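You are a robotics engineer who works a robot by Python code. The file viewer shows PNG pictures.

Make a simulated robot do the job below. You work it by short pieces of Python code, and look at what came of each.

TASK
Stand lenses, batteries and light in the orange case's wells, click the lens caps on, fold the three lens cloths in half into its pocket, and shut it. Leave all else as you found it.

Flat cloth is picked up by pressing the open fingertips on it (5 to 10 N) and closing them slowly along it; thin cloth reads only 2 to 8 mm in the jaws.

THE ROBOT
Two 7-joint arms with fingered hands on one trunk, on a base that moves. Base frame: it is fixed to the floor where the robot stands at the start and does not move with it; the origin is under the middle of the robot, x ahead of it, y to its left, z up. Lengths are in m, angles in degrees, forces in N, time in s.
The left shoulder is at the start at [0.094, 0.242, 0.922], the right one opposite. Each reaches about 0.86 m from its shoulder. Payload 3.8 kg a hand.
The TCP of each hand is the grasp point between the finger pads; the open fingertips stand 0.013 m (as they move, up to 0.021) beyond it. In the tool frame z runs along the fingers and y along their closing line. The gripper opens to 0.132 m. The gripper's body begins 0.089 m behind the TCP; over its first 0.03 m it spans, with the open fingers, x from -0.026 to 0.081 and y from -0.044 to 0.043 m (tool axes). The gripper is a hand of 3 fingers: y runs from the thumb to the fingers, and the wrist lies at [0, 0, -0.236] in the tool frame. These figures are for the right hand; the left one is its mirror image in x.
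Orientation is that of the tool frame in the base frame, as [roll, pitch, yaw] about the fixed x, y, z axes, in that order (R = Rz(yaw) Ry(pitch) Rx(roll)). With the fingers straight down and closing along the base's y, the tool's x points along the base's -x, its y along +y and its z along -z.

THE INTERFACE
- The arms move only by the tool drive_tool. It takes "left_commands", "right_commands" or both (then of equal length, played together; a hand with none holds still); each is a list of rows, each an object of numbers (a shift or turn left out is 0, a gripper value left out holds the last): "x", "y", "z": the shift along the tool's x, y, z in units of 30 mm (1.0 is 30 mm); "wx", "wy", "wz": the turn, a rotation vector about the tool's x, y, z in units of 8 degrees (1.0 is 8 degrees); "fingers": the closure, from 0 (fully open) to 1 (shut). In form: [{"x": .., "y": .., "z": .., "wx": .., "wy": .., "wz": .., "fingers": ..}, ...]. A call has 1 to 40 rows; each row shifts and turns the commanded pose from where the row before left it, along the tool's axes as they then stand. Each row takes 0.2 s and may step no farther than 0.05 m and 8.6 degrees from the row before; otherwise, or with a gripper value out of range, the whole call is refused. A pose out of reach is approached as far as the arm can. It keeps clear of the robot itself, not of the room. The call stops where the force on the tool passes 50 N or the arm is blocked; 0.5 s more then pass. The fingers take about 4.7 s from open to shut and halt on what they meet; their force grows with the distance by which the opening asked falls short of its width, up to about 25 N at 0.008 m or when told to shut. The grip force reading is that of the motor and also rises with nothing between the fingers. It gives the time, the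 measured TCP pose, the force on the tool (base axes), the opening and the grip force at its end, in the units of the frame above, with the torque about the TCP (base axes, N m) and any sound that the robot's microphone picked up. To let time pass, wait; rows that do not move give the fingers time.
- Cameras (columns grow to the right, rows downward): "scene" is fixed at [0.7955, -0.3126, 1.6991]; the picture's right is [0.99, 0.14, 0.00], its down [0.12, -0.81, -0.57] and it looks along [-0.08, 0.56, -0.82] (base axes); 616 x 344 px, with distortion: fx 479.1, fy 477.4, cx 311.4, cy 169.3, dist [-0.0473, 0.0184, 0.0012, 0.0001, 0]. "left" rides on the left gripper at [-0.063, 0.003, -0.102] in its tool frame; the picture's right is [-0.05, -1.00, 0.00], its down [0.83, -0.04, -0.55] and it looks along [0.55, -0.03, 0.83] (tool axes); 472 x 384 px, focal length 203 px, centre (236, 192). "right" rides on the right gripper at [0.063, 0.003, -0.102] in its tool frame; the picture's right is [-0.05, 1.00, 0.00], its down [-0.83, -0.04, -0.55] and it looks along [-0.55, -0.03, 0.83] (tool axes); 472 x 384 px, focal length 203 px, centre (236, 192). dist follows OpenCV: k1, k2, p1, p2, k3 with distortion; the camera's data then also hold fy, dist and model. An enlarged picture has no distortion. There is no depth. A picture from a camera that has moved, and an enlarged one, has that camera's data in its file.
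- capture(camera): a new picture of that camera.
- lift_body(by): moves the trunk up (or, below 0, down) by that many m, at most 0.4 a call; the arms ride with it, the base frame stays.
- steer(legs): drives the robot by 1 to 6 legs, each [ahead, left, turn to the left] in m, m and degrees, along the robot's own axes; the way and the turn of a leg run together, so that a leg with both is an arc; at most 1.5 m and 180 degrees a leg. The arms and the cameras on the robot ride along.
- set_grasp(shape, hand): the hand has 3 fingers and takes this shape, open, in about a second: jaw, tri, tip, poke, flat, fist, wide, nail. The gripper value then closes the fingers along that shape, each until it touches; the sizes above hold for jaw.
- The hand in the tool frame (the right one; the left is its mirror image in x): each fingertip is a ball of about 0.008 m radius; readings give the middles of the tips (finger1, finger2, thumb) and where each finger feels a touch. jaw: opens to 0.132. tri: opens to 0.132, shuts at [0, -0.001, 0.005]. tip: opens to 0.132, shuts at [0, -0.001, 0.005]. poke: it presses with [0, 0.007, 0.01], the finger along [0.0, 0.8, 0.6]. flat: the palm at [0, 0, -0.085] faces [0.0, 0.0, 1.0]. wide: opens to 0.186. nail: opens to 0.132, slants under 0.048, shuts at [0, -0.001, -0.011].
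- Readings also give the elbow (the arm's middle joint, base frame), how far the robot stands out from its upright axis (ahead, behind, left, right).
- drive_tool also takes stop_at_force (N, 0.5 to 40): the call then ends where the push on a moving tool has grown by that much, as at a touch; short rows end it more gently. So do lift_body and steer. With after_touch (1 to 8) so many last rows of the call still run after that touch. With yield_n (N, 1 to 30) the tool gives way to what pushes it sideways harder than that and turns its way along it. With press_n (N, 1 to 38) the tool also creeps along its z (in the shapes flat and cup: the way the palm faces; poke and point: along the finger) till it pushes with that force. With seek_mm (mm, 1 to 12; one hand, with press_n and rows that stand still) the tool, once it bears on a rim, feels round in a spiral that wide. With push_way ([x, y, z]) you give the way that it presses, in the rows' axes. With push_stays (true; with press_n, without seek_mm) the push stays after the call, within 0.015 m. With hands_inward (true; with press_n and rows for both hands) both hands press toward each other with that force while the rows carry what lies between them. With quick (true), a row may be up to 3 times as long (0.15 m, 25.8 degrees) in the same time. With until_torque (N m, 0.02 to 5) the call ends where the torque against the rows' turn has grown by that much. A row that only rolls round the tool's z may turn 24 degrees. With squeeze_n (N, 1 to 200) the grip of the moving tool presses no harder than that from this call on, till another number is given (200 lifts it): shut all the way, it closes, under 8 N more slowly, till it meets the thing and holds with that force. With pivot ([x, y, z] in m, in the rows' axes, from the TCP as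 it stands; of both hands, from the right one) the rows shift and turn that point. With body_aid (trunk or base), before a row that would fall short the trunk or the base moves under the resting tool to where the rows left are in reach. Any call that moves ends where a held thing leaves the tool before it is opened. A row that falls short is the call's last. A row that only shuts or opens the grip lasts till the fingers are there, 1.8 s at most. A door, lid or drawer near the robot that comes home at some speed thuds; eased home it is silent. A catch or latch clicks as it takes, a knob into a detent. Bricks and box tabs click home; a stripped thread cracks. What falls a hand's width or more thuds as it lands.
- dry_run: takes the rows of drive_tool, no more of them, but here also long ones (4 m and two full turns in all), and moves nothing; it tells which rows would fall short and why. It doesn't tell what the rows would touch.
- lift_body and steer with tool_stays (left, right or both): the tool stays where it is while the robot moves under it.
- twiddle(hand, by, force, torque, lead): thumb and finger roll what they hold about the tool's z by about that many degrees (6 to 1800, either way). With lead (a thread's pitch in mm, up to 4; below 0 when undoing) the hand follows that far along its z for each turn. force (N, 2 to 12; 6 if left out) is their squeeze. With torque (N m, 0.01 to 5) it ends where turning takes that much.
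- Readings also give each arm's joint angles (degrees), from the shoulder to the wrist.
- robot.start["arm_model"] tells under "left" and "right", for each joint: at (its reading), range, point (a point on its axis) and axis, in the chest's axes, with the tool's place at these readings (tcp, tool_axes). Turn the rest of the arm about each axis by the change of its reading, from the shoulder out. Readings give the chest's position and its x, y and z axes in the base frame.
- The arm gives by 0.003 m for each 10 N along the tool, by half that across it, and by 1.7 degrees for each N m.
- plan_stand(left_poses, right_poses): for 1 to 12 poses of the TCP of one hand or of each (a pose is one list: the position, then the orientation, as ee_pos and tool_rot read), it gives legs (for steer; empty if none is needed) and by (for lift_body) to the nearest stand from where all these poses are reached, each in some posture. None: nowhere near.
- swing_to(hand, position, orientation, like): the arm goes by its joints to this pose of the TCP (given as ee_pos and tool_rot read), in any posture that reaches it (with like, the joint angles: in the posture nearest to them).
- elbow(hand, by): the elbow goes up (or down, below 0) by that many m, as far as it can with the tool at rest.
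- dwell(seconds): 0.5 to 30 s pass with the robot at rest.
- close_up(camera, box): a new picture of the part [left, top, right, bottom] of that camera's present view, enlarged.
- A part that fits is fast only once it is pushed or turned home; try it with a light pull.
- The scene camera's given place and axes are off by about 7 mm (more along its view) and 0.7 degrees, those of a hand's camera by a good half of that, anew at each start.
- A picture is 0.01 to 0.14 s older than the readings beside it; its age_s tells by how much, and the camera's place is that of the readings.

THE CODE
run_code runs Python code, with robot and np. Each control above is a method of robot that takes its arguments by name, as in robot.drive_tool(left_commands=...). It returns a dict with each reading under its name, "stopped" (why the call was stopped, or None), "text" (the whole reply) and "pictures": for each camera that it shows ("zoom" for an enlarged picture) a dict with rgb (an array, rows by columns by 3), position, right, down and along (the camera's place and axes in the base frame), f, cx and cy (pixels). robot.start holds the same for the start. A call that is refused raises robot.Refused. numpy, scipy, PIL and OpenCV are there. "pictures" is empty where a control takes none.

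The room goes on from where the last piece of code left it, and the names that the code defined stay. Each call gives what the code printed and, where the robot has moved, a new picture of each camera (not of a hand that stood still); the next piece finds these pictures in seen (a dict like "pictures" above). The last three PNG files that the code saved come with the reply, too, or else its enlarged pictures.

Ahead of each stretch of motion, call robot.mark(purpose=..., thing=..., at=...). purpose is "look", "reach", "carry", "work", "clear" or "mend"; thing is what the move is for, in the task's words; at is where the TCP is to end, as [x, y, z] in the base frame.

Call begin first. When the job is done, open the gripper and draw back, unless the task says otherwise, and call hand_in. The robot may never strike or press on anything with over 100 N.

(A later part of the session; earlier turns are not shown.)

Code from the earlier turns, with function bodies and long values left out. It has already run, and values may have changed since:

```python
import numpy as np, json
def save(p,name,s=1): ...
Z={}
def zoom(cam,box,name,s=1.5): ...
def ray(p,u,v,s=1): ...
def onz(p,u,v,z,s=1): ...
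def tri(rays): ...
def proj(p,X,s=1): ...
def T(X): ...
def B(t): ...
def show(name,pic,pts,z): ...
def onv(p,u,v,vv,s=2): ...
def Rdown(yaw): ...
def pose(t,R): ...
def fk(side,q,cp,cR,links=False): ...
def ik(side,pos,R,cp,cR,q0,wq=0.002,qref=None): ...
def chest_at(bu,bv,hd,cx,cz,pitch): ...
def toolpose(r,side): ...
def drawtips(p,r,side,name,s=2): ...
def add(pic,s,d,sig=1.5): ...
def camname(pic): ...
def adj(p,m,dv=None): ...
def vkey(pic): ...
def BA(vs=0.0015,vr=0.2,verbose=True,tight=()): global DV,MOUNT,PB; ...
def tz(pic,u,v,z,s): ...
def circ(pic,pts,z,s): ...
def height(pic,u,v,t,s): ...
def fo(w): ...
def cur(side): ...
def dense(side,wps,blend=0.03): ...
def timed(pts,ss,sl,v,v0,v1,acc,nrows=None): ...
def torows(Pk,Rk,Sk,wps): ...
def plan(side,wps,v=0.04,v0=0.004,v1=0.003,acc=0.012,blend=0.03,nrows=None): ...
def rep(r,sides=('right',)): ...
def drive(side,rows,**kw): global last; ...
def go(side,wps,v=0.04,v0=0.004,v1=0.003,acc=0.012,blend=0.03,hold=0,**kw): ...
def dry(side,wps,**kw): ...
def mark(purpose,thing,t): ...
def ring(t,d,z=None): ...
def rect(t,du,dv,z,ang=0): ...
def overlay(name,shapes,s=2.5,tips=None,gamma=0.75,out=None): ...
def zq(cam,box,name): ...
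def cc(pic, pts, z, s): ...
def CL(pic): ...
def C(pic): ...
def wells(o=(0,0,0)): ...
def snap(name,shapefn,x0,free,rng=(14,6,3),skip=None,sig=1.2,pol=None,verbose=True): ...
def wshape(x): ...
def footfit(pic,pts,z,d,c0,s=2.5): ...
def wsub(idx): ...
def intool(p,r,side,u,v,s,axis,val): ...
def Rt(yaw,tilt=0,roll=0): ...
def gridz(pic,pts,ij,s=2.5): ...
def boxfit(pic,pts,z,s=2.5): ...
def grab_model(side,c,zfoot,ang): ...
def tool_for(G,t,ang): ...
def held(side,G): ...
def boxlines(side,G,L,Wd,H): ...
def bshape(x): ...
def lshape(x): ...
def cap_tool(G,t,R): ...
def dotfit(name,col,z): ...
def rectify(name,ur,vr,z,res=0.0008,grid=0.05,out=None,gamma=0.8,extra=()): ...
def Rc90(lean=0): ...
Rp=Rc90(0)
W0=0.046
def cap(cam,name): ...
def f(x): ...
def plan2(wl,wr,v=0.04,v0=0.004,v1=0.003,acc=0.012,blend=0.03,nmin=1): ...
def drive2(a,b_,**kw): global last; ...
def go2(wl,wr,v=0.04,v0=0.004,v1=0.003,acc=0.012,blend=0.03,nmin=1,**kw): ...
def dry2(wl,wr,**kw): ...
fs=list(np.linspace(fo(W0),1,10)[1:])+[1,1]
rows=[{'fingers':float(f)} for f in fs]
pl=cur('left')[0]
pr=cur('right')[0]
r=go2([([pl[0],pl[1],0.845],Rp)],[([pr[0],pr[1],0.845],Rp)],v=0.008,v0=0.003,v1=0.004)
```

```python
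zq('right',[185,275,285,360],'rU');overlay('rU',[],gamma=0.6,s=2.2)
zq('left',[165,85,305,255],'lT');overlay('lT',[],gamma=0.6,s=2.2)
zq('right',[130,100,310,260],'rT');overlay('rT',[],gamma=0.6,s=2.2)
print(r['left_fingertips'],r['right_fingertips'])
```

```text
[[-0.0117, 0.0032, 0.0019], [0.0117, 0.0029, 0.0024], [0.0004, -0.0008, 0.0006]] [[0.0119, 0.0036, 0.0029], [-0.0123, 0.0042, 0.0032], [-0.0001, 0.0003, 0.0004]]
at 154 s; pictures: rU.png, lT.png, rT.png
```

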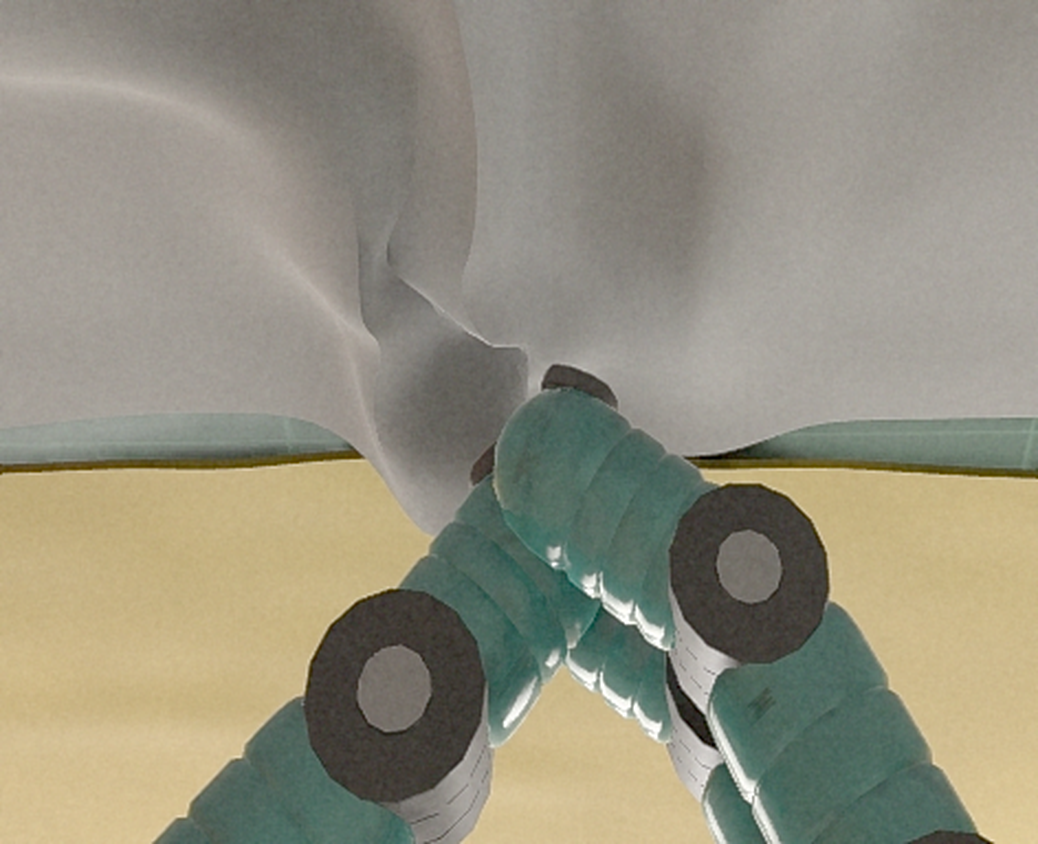

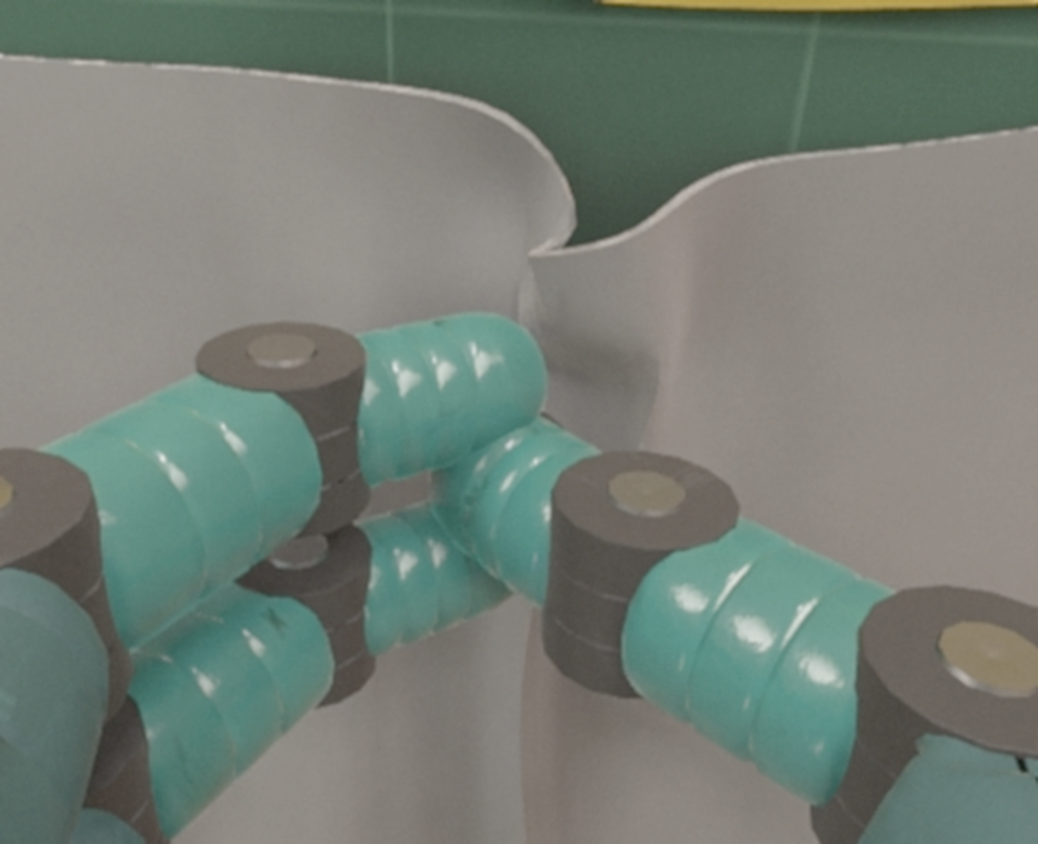

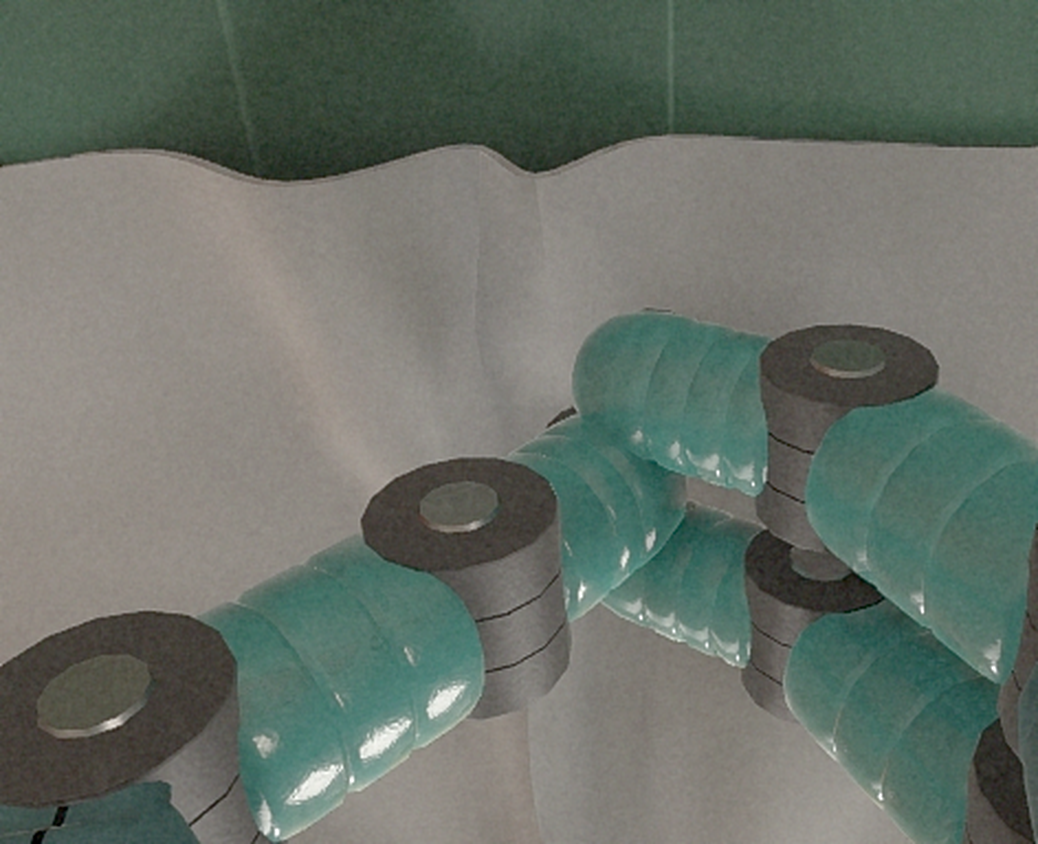

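```python
cap('right','rR');cap('left','lR')
rectify('rR',(0.55,0.90),(-0.2,0.15),0.784,res=0.0005);rectify('lR',(0.55,0.90),(-0.2,0.15),0.785,res=0.0005)
print(np.array([tz('rR',u,v,0.784,1) for u,v in [(36,144),(403,123)]]),np.array([tz('lR',u,v,0.785,1) for u,v in [(42,85),(409,98)]]))
```

```text
[[ 0.8399 -0.1351  0.784 ]
 [ 0.6057 -0.1381  0.784 ]] [[0.6078 0.1089 0.785 ]
 [0.8198 0.1114 0.785 ]]
at 154 s; pictures: rR_top.png, lR_top.png
```

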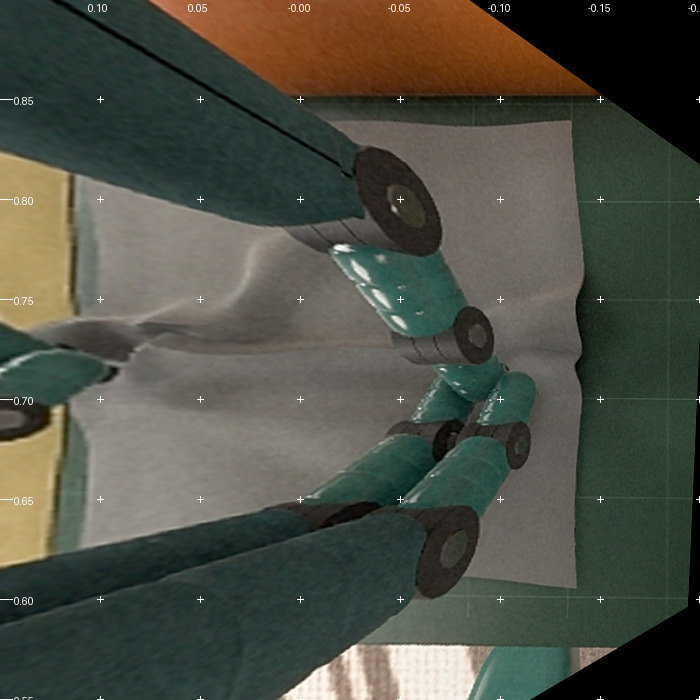

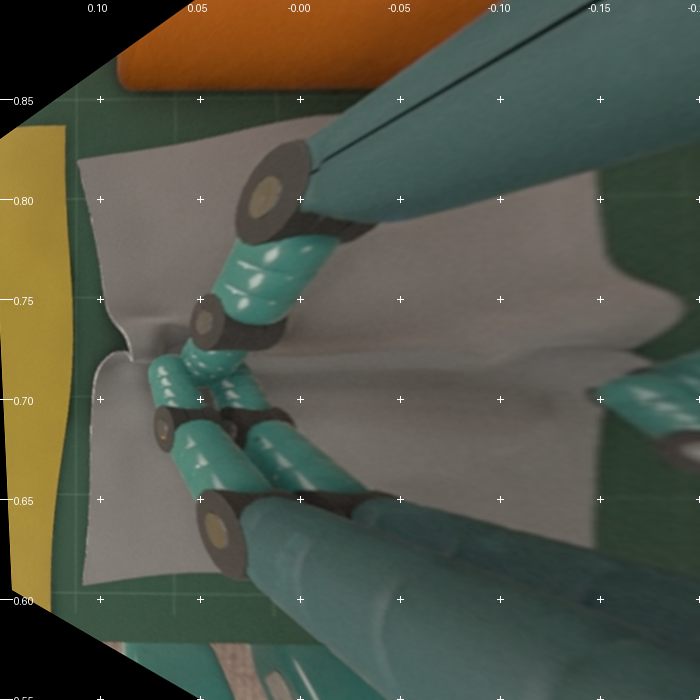

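```python
W1=0.09
mark('mend','grey lens cloth',[0.7235,-0.104,0.797])
pl=cur('left')[0];pr=cur('right')[0]
drive2([{'fingers':fo(W1)}]*2,[{'fingers':fo(W1)}]*2)
r=go2([([0.718,0.066,0.812],Rp),([0.718,0.066,0.802],Rp)],[([0.7235,-0.104,0.812],Rp),([0.7235,-0.104,0.801],Rp)],v=0.008,blend=0.005)
tq0={s:np.array(r[s+'_wrist_torque']) for s in ('left','right')}
r=drive2([{'x':0.0}]*6,[{'x':0.0}]*6,press_n=8)
for s in ('left','right'):
    tq=T(np.array(r[s+'_wrist_torque'])-tq0[s]);print(s,tq,'thumb minus fingers N',-tq[1]/0.053,r[s+'_fingertips'])
```

```text
left t 155.4 T [0.7168 0.0673 0.8151] yaw 90.1 z [ 0.002 -0.002 -1.   ] F [ 0.1 -0.1 -0.5] w 0.089 g 0.0 q [91.8, 67.4, -88.0, 127.8, -101.7, 71.9, 82.5]
right t 155.4 T [ 0.7097 -0.1107  0.8136] yaw 90.1 z [-0. -0. -1.] F [ 0.2 -0.2 -0.1] w 0.0883 g 0.1 q [96.8, 35.3, -84.7, 112.7, 79.2, -79.4, -81.0]
  stopped: None {'left_mean force': [0.06, -0.03, -0.36], 'right_mean force': [0.36, -0.06, -0.27], "left joints allow a turn about the tool's z of": [250.0, -90.0], "right joints allow a turn about the tool's z of": [260.0, -90.0]}
left t 156.5 T [0.7182 0.0662 0.8018] yaw 90.1 z [ 0.002 -0.002 -1.   ] F [0.  0.1 0. ] w 0.0893 g 0.0 q [90.4, 66.2, -88.6, 126.6, -103.5, 71.2, 82.6]
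right t 156.5 T [ 0.724  -0.1036  0.8016] yaw 90.1 z [-0.002 -0.    -1.   ] F [ 0.1 -0.4  0.2] w 0.0883 g 0.1 q [96.1, 33.6, -85.2, 108.2, 78.7, -78.5, -83.8]
  stopped: None {"left joints allow a turn about the tool's z of": [260.0, -90.0], "right joints allow a turn about the tool's z of": [270.0, -90.0]}
left t 157.9 T [0.718  0.0661 0.7977] yaw 90.0 z [-0.005 -0.002 -1.   ] F [0.6 1.  6.5] w 0.0888 g 0.0 q [89.9, 65.8, -88.6, 125.9, -103.5, 70.9, 82.1]
right t 157.9 T [ 0.7232 -0.104   0.796 ] yaw 90.2 z [-0.01   0.002 -1.   ] F [ 1.1 -1.1  6.8] w 0.0902 g 0.1 q [95.4, 33.5, -85.4, 107.6, 78.6, -78.1, -84.4]
  stopped: None {'left_mean force': [0.03, 1.19, 6.37], 'right_mean force': [1.36, -1.05, 5.9], "left joints allow a turn about the tool's z of": [260.0, -90.0], "right joints allow a turn about the tool's z of": [270.0, -90.0]}
left [ 0.0557  0.1393 -0.04  ] thumb minus fingers N -2.6277900760780573 [[-0.0117, 0.0525, 0.0046], [0.0123, 0.0531, 0.0052], [0.0008, -0.0543, 0.0043]]
right [-0.0297  0.2488  0.03  ] thumb minus fingers N -4.69492494678923 [[0.0123, 0.0529, 0.0043], [-0.0122, 0.0527, 0.0048], [0.0006, -0.0533, 0.0035]]
at 158 s; pictures: scene, right, left
```

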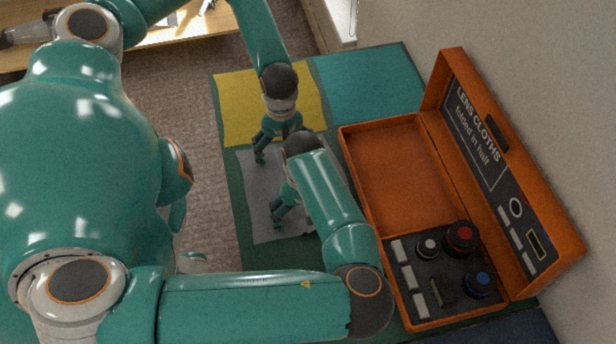

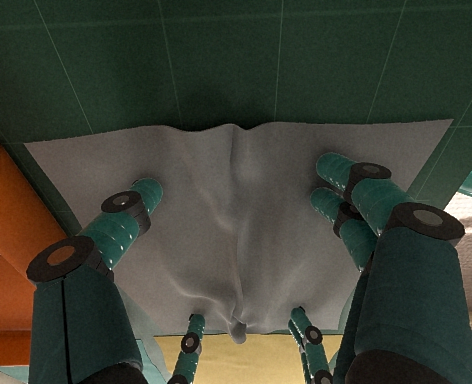

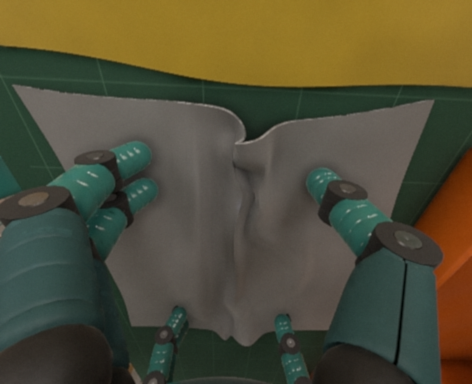

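```python
def split(r):
    for s in ('left','right'):
        tq=T(np.array(r[s+'_wrist_torque'])-tq0[s]);L=r[s+'_gripper_width']/2+0.008
        print(s,'tq',tq,'thumb-fingers N',round(-tq[1]/L,1),r[s+'_fingertips'])
def corners(tag=''):
    cap('right','rR');cap('left','lR')
mark('mend','grey lens cloth',[0.7235,-0.104,0.796])
r=drive2([{'wx':-0.45/8}]*2+[{'x':0.0}]*2,[{'wx':-0.7/8}]*2+[{'x':0.0}]*2,press_n=9)
split(r)
fs=np.linspace(fo(W1),fo(0.045),9)[1:]
rows=[{'fingers':float(f),'wx':-0.12/8} for f in fs]
r=drive2(rows,rows,press_n=9,squeeze_n=20)
split(r)
```

```text
left t 159.2 T [0.718  0.0661 0.7982] yaw 90.0 z [-0.009  0.    -1.   ] F [-1.   2.7 11.7] w 0.0912 g 0.1 q [89.9, 65.7, -88.6, 125.6, -103.2, 71.1, 81.8]
right t 159.2 T [ 0.7229 -0.1037  0.7961] yaw 89.8 z [-0.016  0.004 -1.   ] F [-0.  -1.7  9.7] w 0.0912 g 0.1 q [95.3, 33.4, -85.2, 107.3, 78.9, -78.1, -84.5]
  stopped: None {'left_mean force': [-1.48, 1.72, 9.99], 'right_mean force': [1.1, -1.34, 9.21], "left joints allow a turn about the tool's z of": [250.0, -90.0], "right joints allow a turn about the tool's z of": [270.0, -80.0]}
left tq [-0.0353 -0.2228  0.    ] thumb-fingers N 4.2 [[-0.0117, 0.0525, 0.0046], [0.0112, 0.0527, 0.0058], [0.0005, -0.0542, 0.0049]]
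right tq [-0.0427 -0.3491  0.    ] thumb-fingers N 6.5 [[0.0123, 0.0529, 0.0043], [-0.0119, 0.053, 0.0056], [0.0003, -0.0545, 0.0042]]
left t 161.3 T [0.7163 0.0658 0.7984] yaw 89.9 z [-0.026  0.    -1.   ] F [-5.4  1.3 10.9] w 0.0444 g 0.2 q [89.9, 65.6, -88.4, 125.1, -101.9, 71.3, 81.0]
right t 161.3 T [ 0.7244 -0.1034  0.7956] yaw 89.8 z [-0.03   0.004 -1.   ] F [ 2.4 -1.7 10.3] w 0.0406 g 3.8 q [95.1, 33.3, -84.9, 106.2, 80.0, -78.2, -85.6]
  stopped: None {"left joints allow a turn about the tool's z of": [250.0, -90.0], "right joints allow a turn about the tool's z of": [270.0, -80.0]}
left tq [ 0.0149 -0.2321  0.03  ] thumb-fingers N 7.7 [[-0.0122, 0.0312, 0.0054], [0.0116, 0.0305, 0.005], [0.0003, -0.0279, 0.0034]]
right tq [ 0.0074 -0.2507 -0.06  ] thumb-fingers N 8.9 [[0.0118, 0.0287, 0.0049], [-0.0121, 0.0258, 0.0043], [0.0, -0.025, 0.0027]]
at 161 s; pictures: scene, right, left
```

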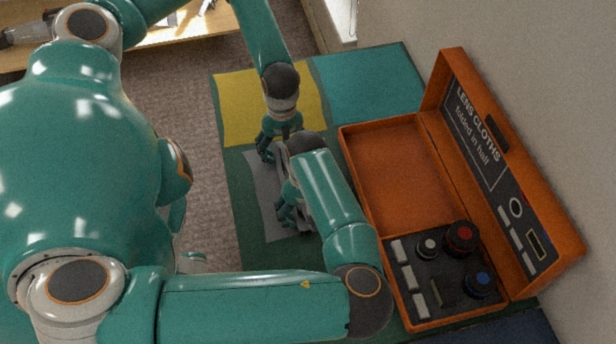

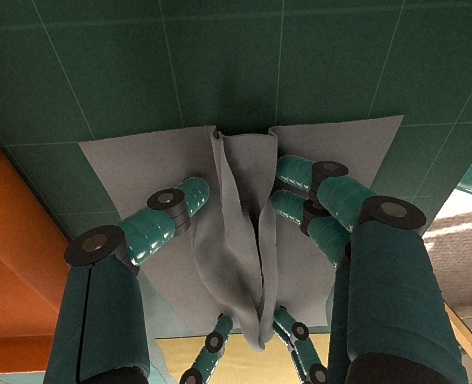

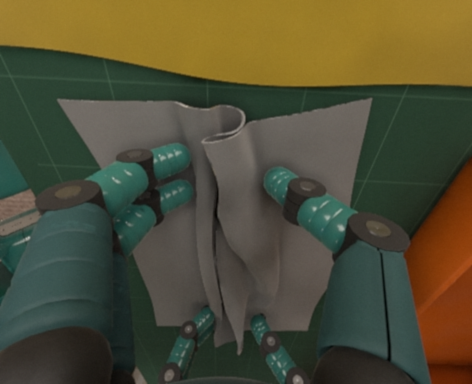

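```python
cap('right','rR');cap('left','lR')
print(np.array([tz('rR',u,v,0.784,1) for u,v in [(79,143),(403,116)]]),np.array([tz('lR',u,v,0.785,1) for u,v in [(57,99),(372,98)]]))
fs=list(np.linspace(fo(0.045),1,8)[1:])+[1]
rows=[{'fingers':float(f)} for f in fs]
rows[0]['wx']=0.3/8
r=drive2(rows,rows,press_n=6,squeeze_n=20)
split(r)
zq('right',[130,100,330,270],'rT');overlay('rT',[],gamma=0.6,s=2.2)
zq('left',[140,85,330,255],'lT');overlay('lT',[],gamma=0.6,s=2.2)
```

```text
[[ 0.8094 -0.1347  0.784 ]
 [ 0.6335 -0.139   0.784 ]] [[0.6233 0.1032 0.785 ]
 [0.7858 0.1111 0.785 ]]
left t 164.7 T [0.7174 0.0661 0.7961] yaw 89.9 z [-0.028  0.    -1.   ] F [-1.1  1.5  8. ] w 0.0094 g 19.6 q [89.6, 65.4, -88.4, 124.7, -101.9, 71.3, 80.7]
right t 164.7 T [ 0.7229 -0.1034  0.7946] yaw 89.9 z [-0.038  0.002 -0.999] F [-1.6 -1.   7.3] w 0.0091 g 19.5 q [95.0, 33.2, -84.9, 106.1, 80.3, -78.2, -86.0]
  stopped: None {'left_mean force': [-0.77, 0.22, 5.52], 'right_mean force': [-0.29, -0.52, 5.79], "left joints allow a turn about the tool's z of": [250.0, -90.0], "right joints allow a turn about the tool's z of": [270.0, -80.0]}
left tq [ 0.013   0.0594 -0.02  ] thumb-fingers N -4.7 [[-0.0114, 0.0103, 0.0035], [0.0126, 0.0087, 0.0026], [-0.0005, -0.0061, 0.0006]]
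right tq [0.026 0.065 0.   ] thumb-fingers N -5.2 [[0.0126, 0.0095, 0.003], [-0.0123, 0.0108, 0.0041], [0.0001, -0.006, 0.0005]]
at 165 s; pictures: scene, right, left, rT.png, lT.png
```

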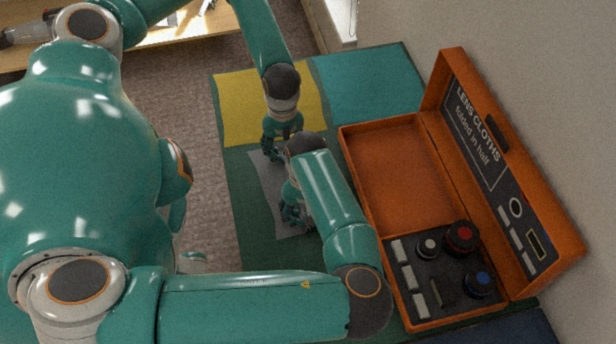

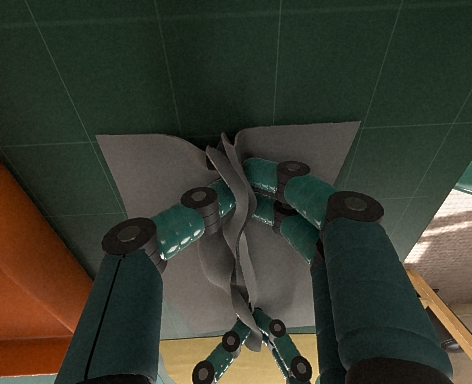

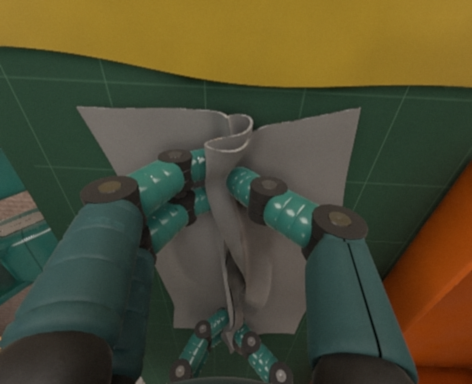

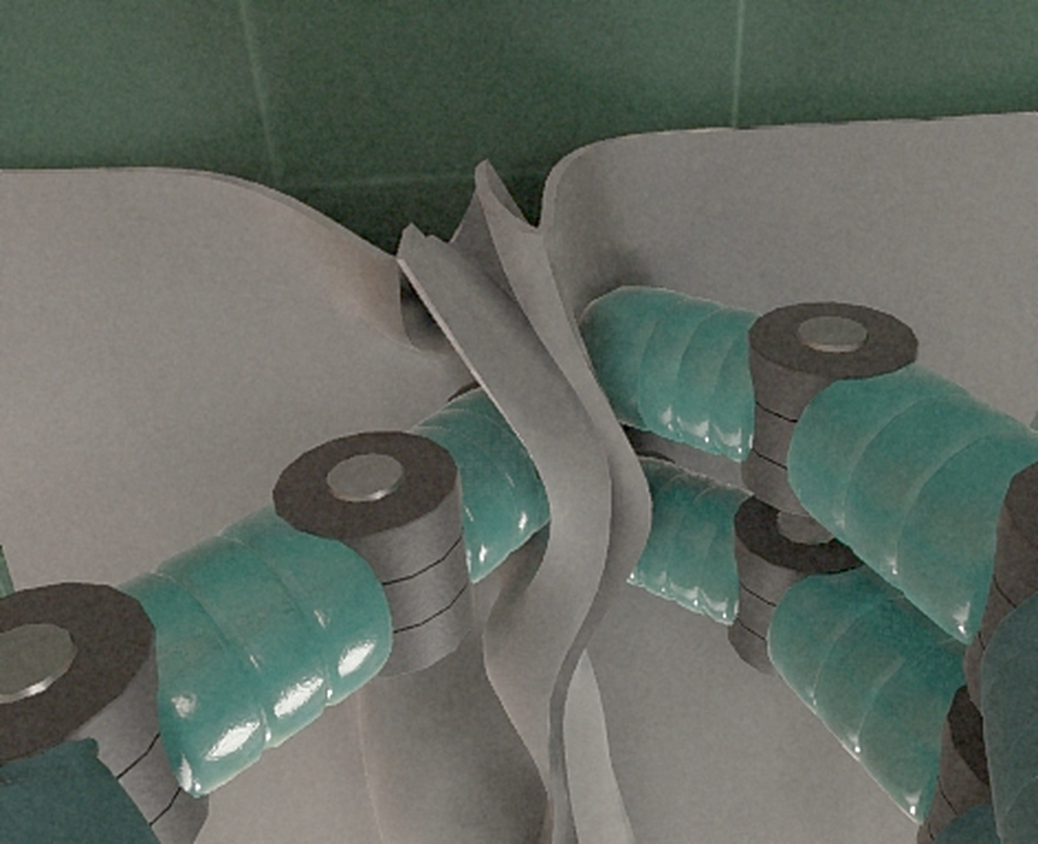

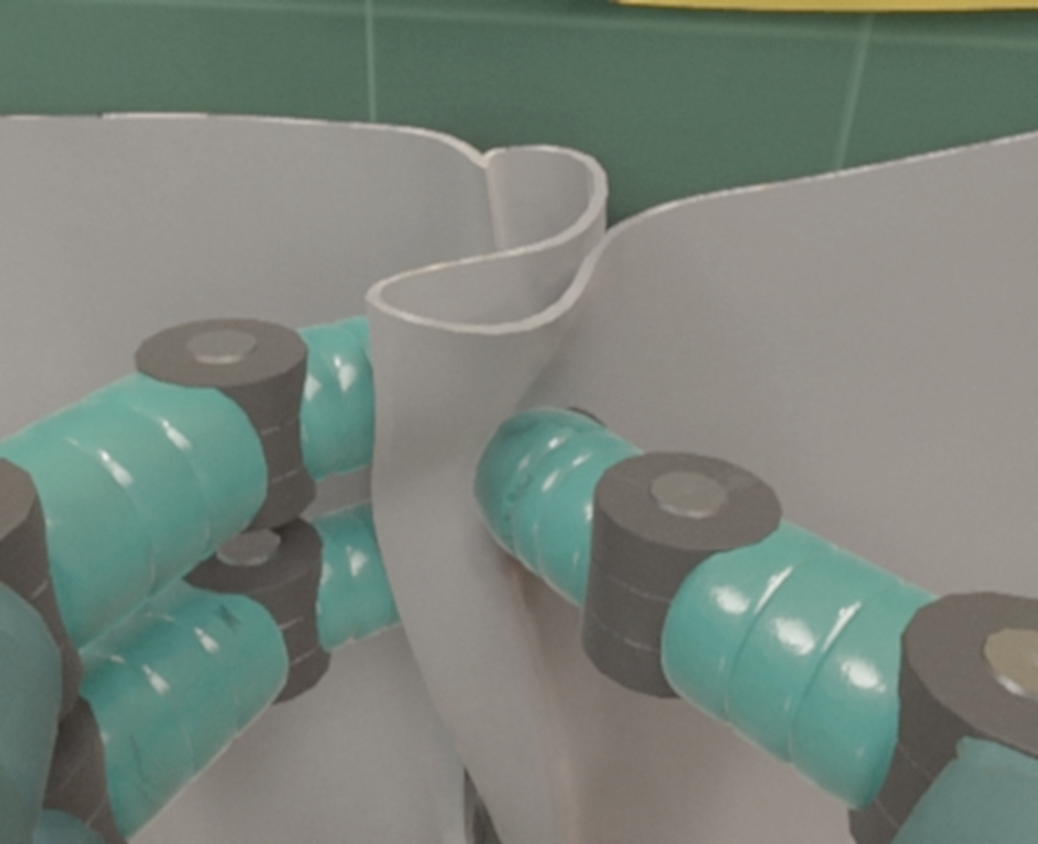

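```python
mark('mend','grey lens cloth',[0.7235,-0.104,0.796])
fs=np.linspace(fo(0.012),0.0,17)[1:]
def leanrow(i,tot): return tot/8/8 if 3<=i<11 else 0.0
a=[{'fingers':float(f),'wx':leanrow(i,1.15)} for i,f in enumerate(fs)]
b_=[{'fingers':float(f),'wx':leanrow(i,1.4)} for i,f in enumerate(fs)]
r=drive2(a,b_,press_n=7)
split(r)
```

```text
left t 171.4 T [0.7167 0.0658 0.7978] yaw 90.0 z [ 0.002 -0.003 -1.   ] F [-4.3 -0.4  7.4] w 0.1318 g 0.1 q [89.3, 65.9, -88.2, 126.3, -104.2, 71.2, 82.4]
right t 171.4 T [ 0.7226 -0.1034  0.796 ] yaw 90.0 z [ 0.     0.003 -1.   ] F [-1.6 -0.1  6.7] w 0.1315 g 0.0 q [95.3, 33.4, -85.3, 108.0, 77.8, -78.2, -83.7]
  stopped: None {'left_mean force': [-0.91, 0.01, 7.36], 'right_mean force': [-0.15, -0.05, 7.27], "left joints allow a turn about the tool's z of": [260.0, -90.0], "right joints allow a turn about the tool's z of": [270.0, -90.0]}
left tq [ 0.0446 -0.3732  0.01  ] thumb-fingers N 5.1 [[-0.0117, 0.0742, 0.0049], [0.0116, 0.0758, 0.0053], [-0.0003, -0.0749, 0.0049]]
right tq [-0.0798 -0.2804 -0.04  ] thumb-fingers N 3.8 [[0.0119, 0.0765, 0.0044], [-0.0124, 0.0763, 0.0043], [-0.0006, -0.0729, 0.0047]]
at 171 s; pictures: scene, right, left
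```

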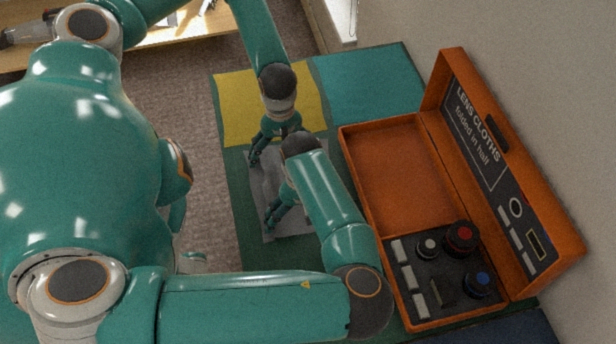

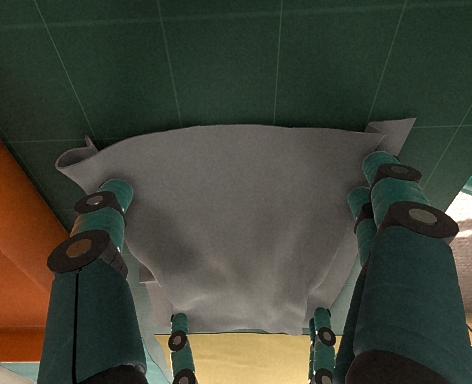

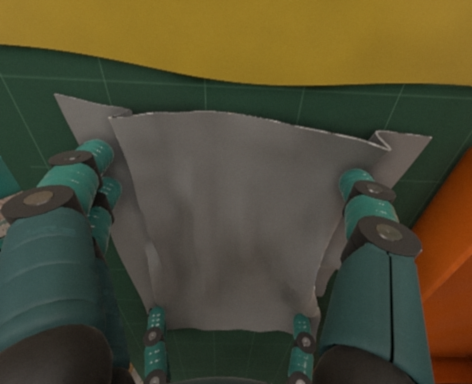

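```python
zq('right',[40,90,430,300],'rT');overlay('rT',[],gamma=0.6,s=2.6)
zq('left',[40,70,445,290],'lT');overlay('lT',[],gamma=0.6,s=2.6)
zq('scene',[225,125,365,255],'sd');save(Z['sd'],'sd.png',2)
```

```text
at 171 s; pictures: rT.png, lT.png, sd.png
```

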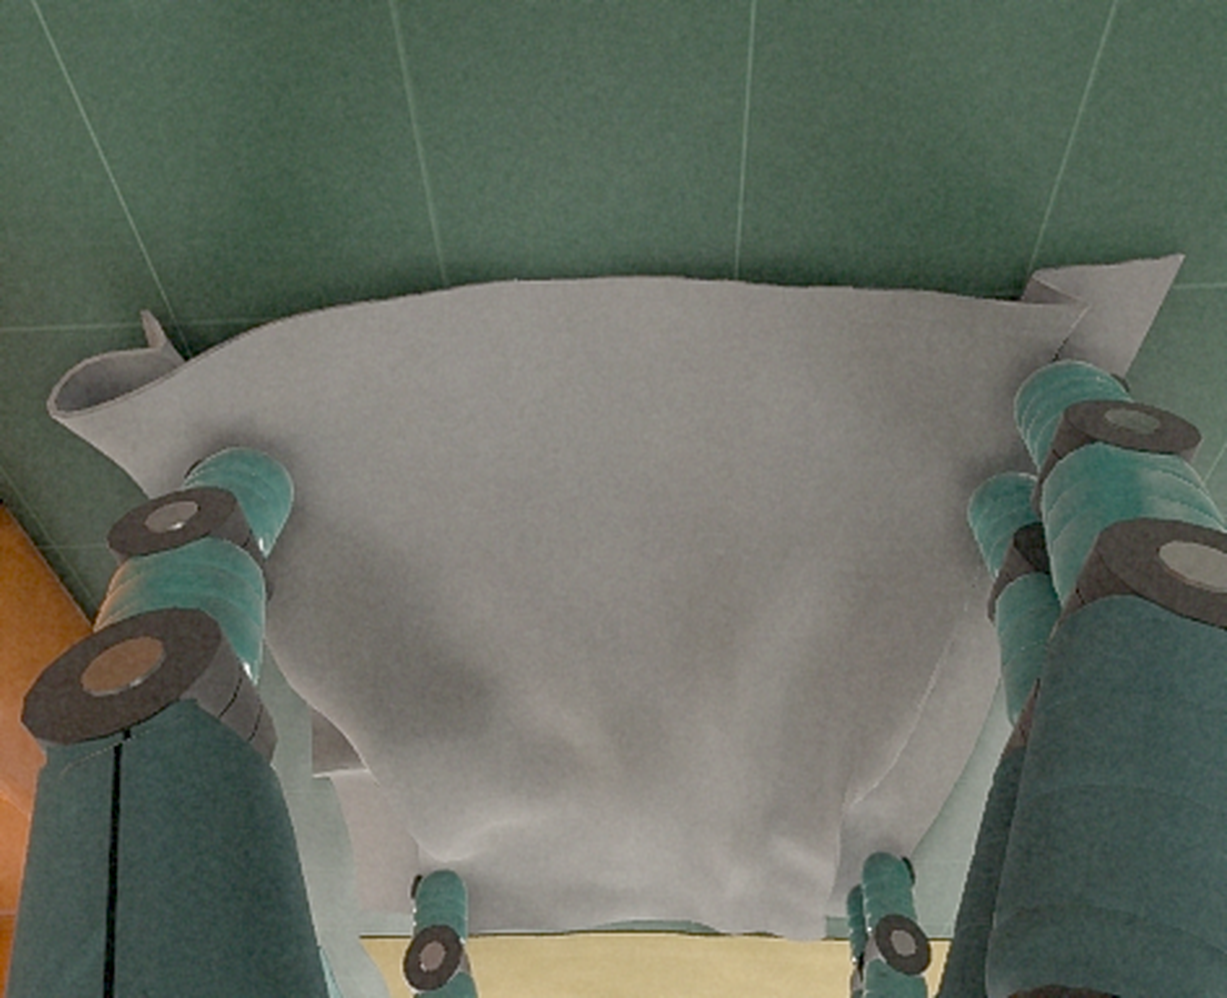

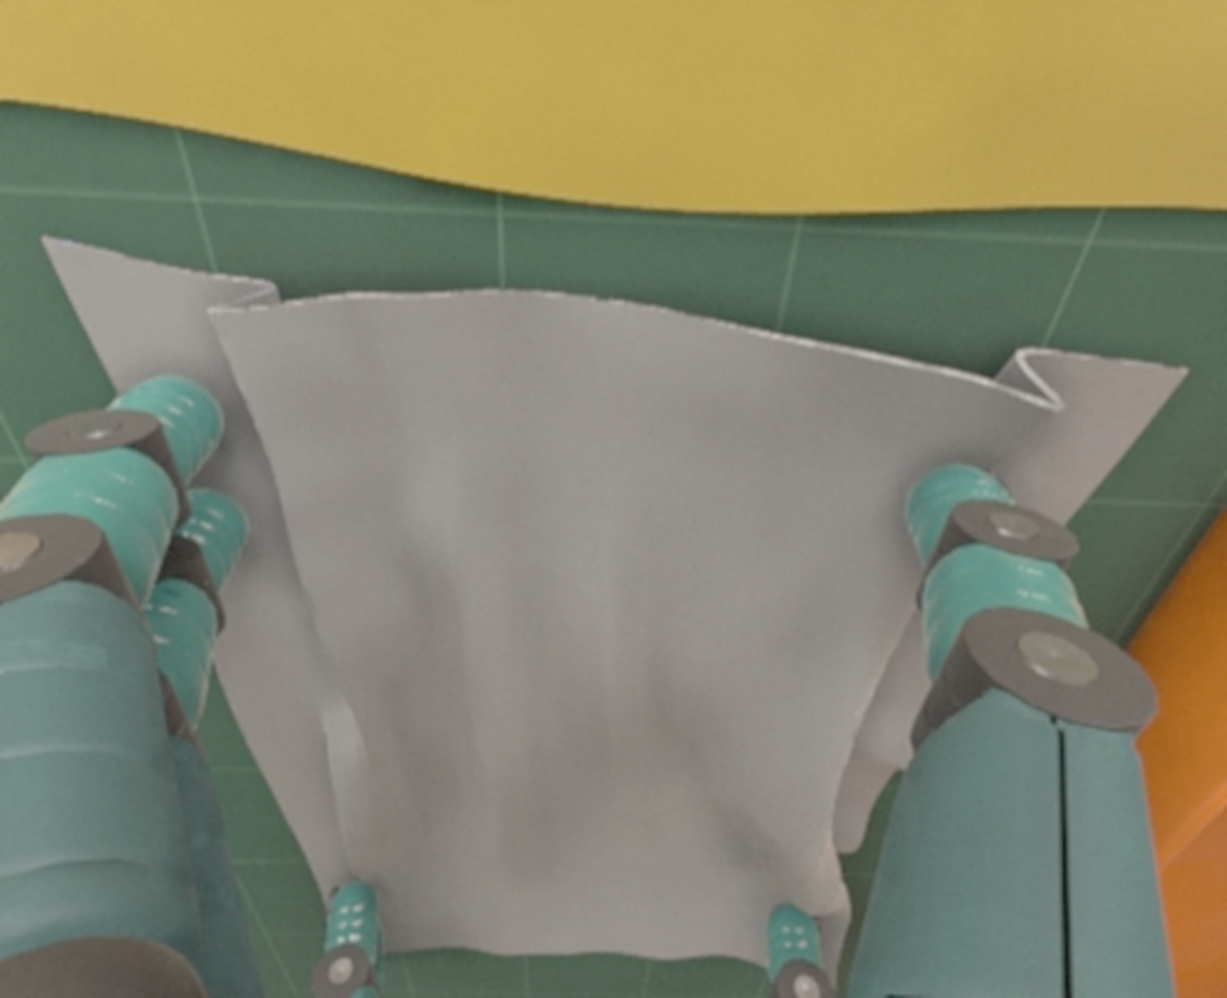

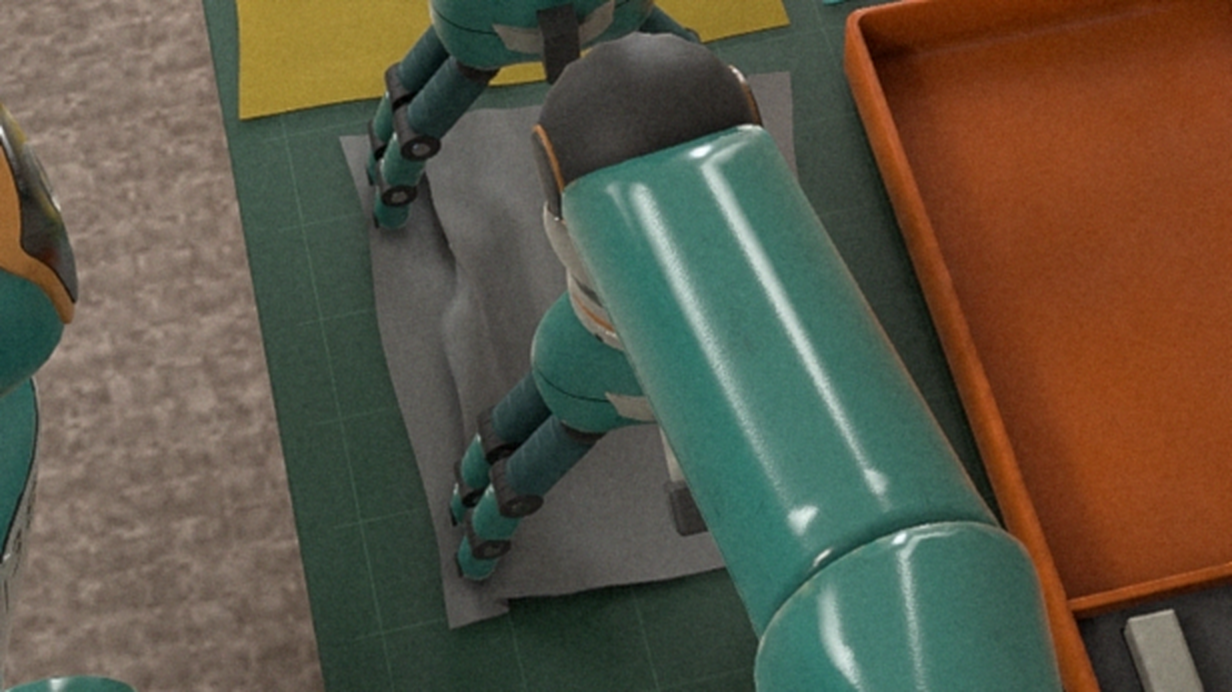

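```python
def poly(pic,pts,s=2.6):
    X=np.array([tz(pic,u,v,z,s) for u,v,z in pts]);L=np.r_[0,np.cumsum(np.linalg.norm(np.diff(X,axis=0),axis=1))]
    for x_,l in zip(X,L): print('  ',x_,round(l,4))
    print(pic,'mid by length',np.interp(L[-1]/2,L,X[:,0]),'0.127 from start',np.interp(0.127,L,X[:,0]),'from end',np.interp(L[-1]-0.127,L,X[:,0]))
poly('rT',[(1184,255,.784),(1035,272,.786),(1089,306,.794),(900,291,.787),(640,276,.785),(400,296,.785),(200,352,.792),(55,412,.803),(85,360,.794),(152,347,.79),(143,312,.784)])
poly('lT',[(43,237,.785),(275,286,.787),(210,311,.796),(370,293,.79),(530,290,.786),(800,340,.787),(1060,406,.797),(1020,352,.786),(1186,370,.785)])
```

```text
[ 0.627  -0.1388  0.784 ] 0.0
   [ 0.6522 -0.1378  0.786 ] 0.0253
   [ 0.647  -0.1344  0.794 ] 0.0355
   [ 0.6744 -0.1359  0.787 ] 0.0638
   [ 0.7178 -0.1398  0.785 ] 0.1074
   [ 0.7589 -0.1383  0.785 ] 0.1486
   [ 0.7924 -0.1326  0.792 ] 0.1832
   [ 0.8118 -0.1278  0.803 ] 0.2061
   [ 0.8106 -0.1328  0.794 ] 0.2164
   [ 0.8016 -0.1331  0.79  ] 0.2263
   [ 0.8049 -0.1373  0.784 ] 0.2344
rT mid by length 0.7275470022003291 0.127 from start 0.7373585605289342 from end 0.717735718394623
   [0.6262 0.1061 0.785 ] 0.0
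   [0.6637 0.1004 0.787 ] 0.0379
   [0.6567 0.0981 0.796 ] 0.0495
   [0.6806 0.1006 0.79  ] 0.0743
   [0.7069 0.1013 0.786 ] 0.1009
   [0.7551 0.095  0.787 ] 0.1496
   [0.7994 0.0883 0.797 ] 0.1954
   [0.7963 0.0942 0.786 ] 0.2083
   [0.8297 0.0919 0.785 ] 0.2418
lT mid by length 0.7267075762758931 0.127 from start 0.7327494875458015 from end 0.7206656650059848
at 171 s; pictures: none, as the robot has not moved
```

```python
W2=0.062
mark('mend','grey lens cloth',[0.733,-0.102,0.796])
RL=Rc90(-0.5);RR=Rc90(-0.75)
pl=cur('left')[0];pr=cur('right')[0]
drive2([{'z':-0.3},{'z':-0.4}],[{'z':-0.3},{'z':-0.4}])
r=go2([([0.726,0.063,0.814],RL,fo(W2))],[([0.733,-0.102,0.812],RR,fo(W2))],v=0.008,nmin=10)
r=go2([([0.726,0.063,0.802],RL)],[([0.733,-0.102,0.8005],RR)],v=0.006)
tq0={s:np.array(r[s+'_wrist_torque']) for s in ('left','right')}
r=drive2([{'x':0.0}]*6,[{'x':0.0}]*6,press_n=8)
split(r)
```

```text
left t 172.3 T [0.7179 0.0658 0.817 ] yaw 90.0 z [-0.007 -0.002 -1.   ] F [-0.1 -0.2 -0.2] w 0.132 g 0.1 q [91.1, 67.1, -86.6, 127.2, -100.8, 72.9, 81.7]
right t 172.3 T [ 0.7233 -0.104   0.815 ] yaw 90.0 z [-0.01   0.003 -1.   ] F [-0.3  0.  -0.1] w 0.132 g 0.1 q [96.7, 34.4, -83.6, 108.9, 80.5, -79.7, -84.0]
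  stopped: None {"left joints allow a turn about the tool's z of": [250.0, -90.0], "right joints allow a turn about the tool's z of": [270.0, -90.0]}
left t 176.4 T [0.7261 0.0632 0.8133] yaw 90.0 z [-0.009 -0.002 -1.   ] F [ 0.3 -0.   0. ] w 0.0614 g 0.1 q [90.9, 66.0, -86.5, 125.1, -100.6, 72.7, 80.7]
right t 176.4 T [ 0.7333 -0.1018  0.8114] yaw 90.0 z [-0.014 -0.005 -1.   ] F [ 0.1 -0.2 -0.1] w 0.0612 g 0.0 q [96.7, 33.5, -83.7, 106.1, 81.0, -79.8, -86.1]
  stopped: None {"left joints allow a turn about the tool's z of": [250.0, -90.0], "right joints allow a turn about the tool's z of": [270.0, -80.0]}
left t 177.2 T [0.726  0.0634 0.8022] yaw 90.0 z [-0.009 -0.003 -1.   ] F [0.1 0.2 0.1] w 0.0614 g 0.1 q [89.7, 65.3, -87.0, 124.4, -102.2, 72.0, 80.7]
right t 177.2 T [ 0.7323 -0.1024  0.8003] yaw 90.1 z [-0.012  0.003 -1.   ] F [ 0.2  0.2 -0.2] w 0.0612 g 0.0 q [95.5, 33.4, -84.4, 106.0, 79.4, -78.7, -86.1]
  stopped: None {"left joints allow a turn about the tool's z of": [250.0, -90.0], "right joints allow a turn about the tool's z of": [270.0, -80.0]}
left t 178.9 T [0.726  0.0627 0.7985] yaw 90.0 z [-0.01   0.005 -1.   ] F [0.2 1.2 8.9] w 0.0614 g 0.1 q [89.4, 64.6, -87.2, 123.8, -102.6, 72.3, 80.8]
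right t 178.9 T [ 0.732  -0.1024  0.7965] yaw 90.1 z [-0.014  0.003 -1.   ] F [ 0.  -1.3  7.3] w 0.0617 g 0.1 q [95.1, 33.2, -84.5, 105.5, 79.1, -78.5, -86.4]
  stopped: None {'left_mean force': [-0.51, 1.1, 6.72], 'right_mean force': [0.68, -1.16, 6.84], "left joints allow a turn about the tool's z of": [250.0, -90.0], "right joints allow a turn about the tool's z of": [270.0, -80.0]}
left tq [0.0687 0.1987 0.    ] thumb-fingers N -5.1 [[-0.012, 0.0377, 0.0063], [0.012, 0.0384, 0.0053], [-0.0002, -0.0399, 0.0045]]
right tq [0.0576 0.0631 0.    ] thumb-fingers N -1.6 [[0.012, 0.0398, 0.0057], [-0.0115, 0.0384, 0.0055], [0.0001, -0.0401, 0.004]]
at 179 s; pictures: scene, right, left
```

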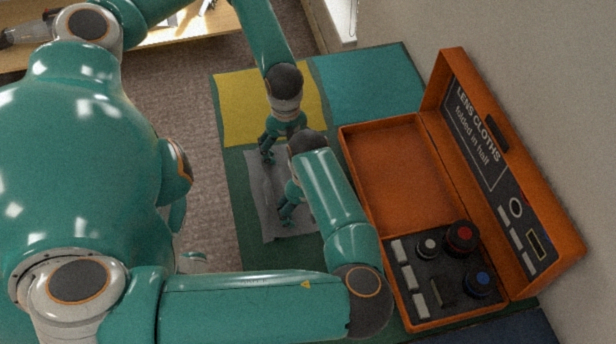

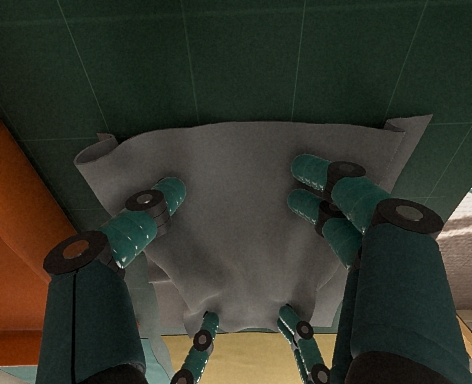

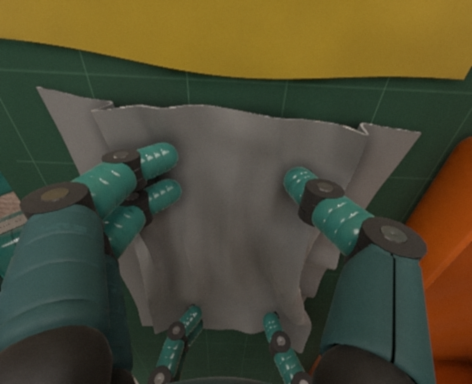

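```python
fs=np.linspace(fo(W2),fo(0.026),8)[1:]
a=[{'wx':-0.8/8},{'x':0.0}]+[{'fingers':float(f),'wx':-0.1/8} for f in fs]
b_=[{'wx':-0.35/8},{'x':0.0}]+[{'fingers':float(f),'wx':-0.1/8} for f in fs]
r=drive2(a,b_,press_n=8,squeeze_n=20)
split(r)
zq('right',[130,100,330,270],'rT');overlay('rT',[],gamma=0.6,s=2)
zq('left',[140,85,330,255],'lT');overlay('lT',[],gamma=0.6,s=2)
```

```text
left t 181.2 T [0.7256 0.0625 0.7975] yaw 89.9 z [-0.03   0.002 -1.   ] F [-1.1 -0.  11.6] w 0.0223 g 2.8 q [89.2, 64.4, -87.0, 122.8, -101.2, 72.2, 79.6]
right t 181.2 T [ 0.732  -0.102   0.7956] yaw 90.1 z [-0.03   0.007 -1.   ] F [-0.5 -1.1  9.6] w 0.0252 g 3.2 q [94.8, 33.1, -84.3, 104.7, 80.0, -78.3, -87.5]
  stopped: None {"left joints allow a turn about the tool's z of": [250.0, -90.0], "right joints allow a turn about the tool's z of": [270.0, -80.0]}
left tq [ 0.0799 -0.0427  0.02  ] thumb-fingers N 2.2 [[-0.0115, 0.0186, 0.0052], [0.0117, 0.0165, 0.0039], [0.0001, -0.0158, 0.002]]
right tq [-0.0223 -0.0019 -0.01  ] thumb-fingers N 0.1 [[0.0114, 0.0196, 0.0042], [-0.0123, 0.0189, 0.0042], [0.0003, -0.0158, 0.002]]
at 181 s; pictures: scene, right, left, rT.png, lT.png
```

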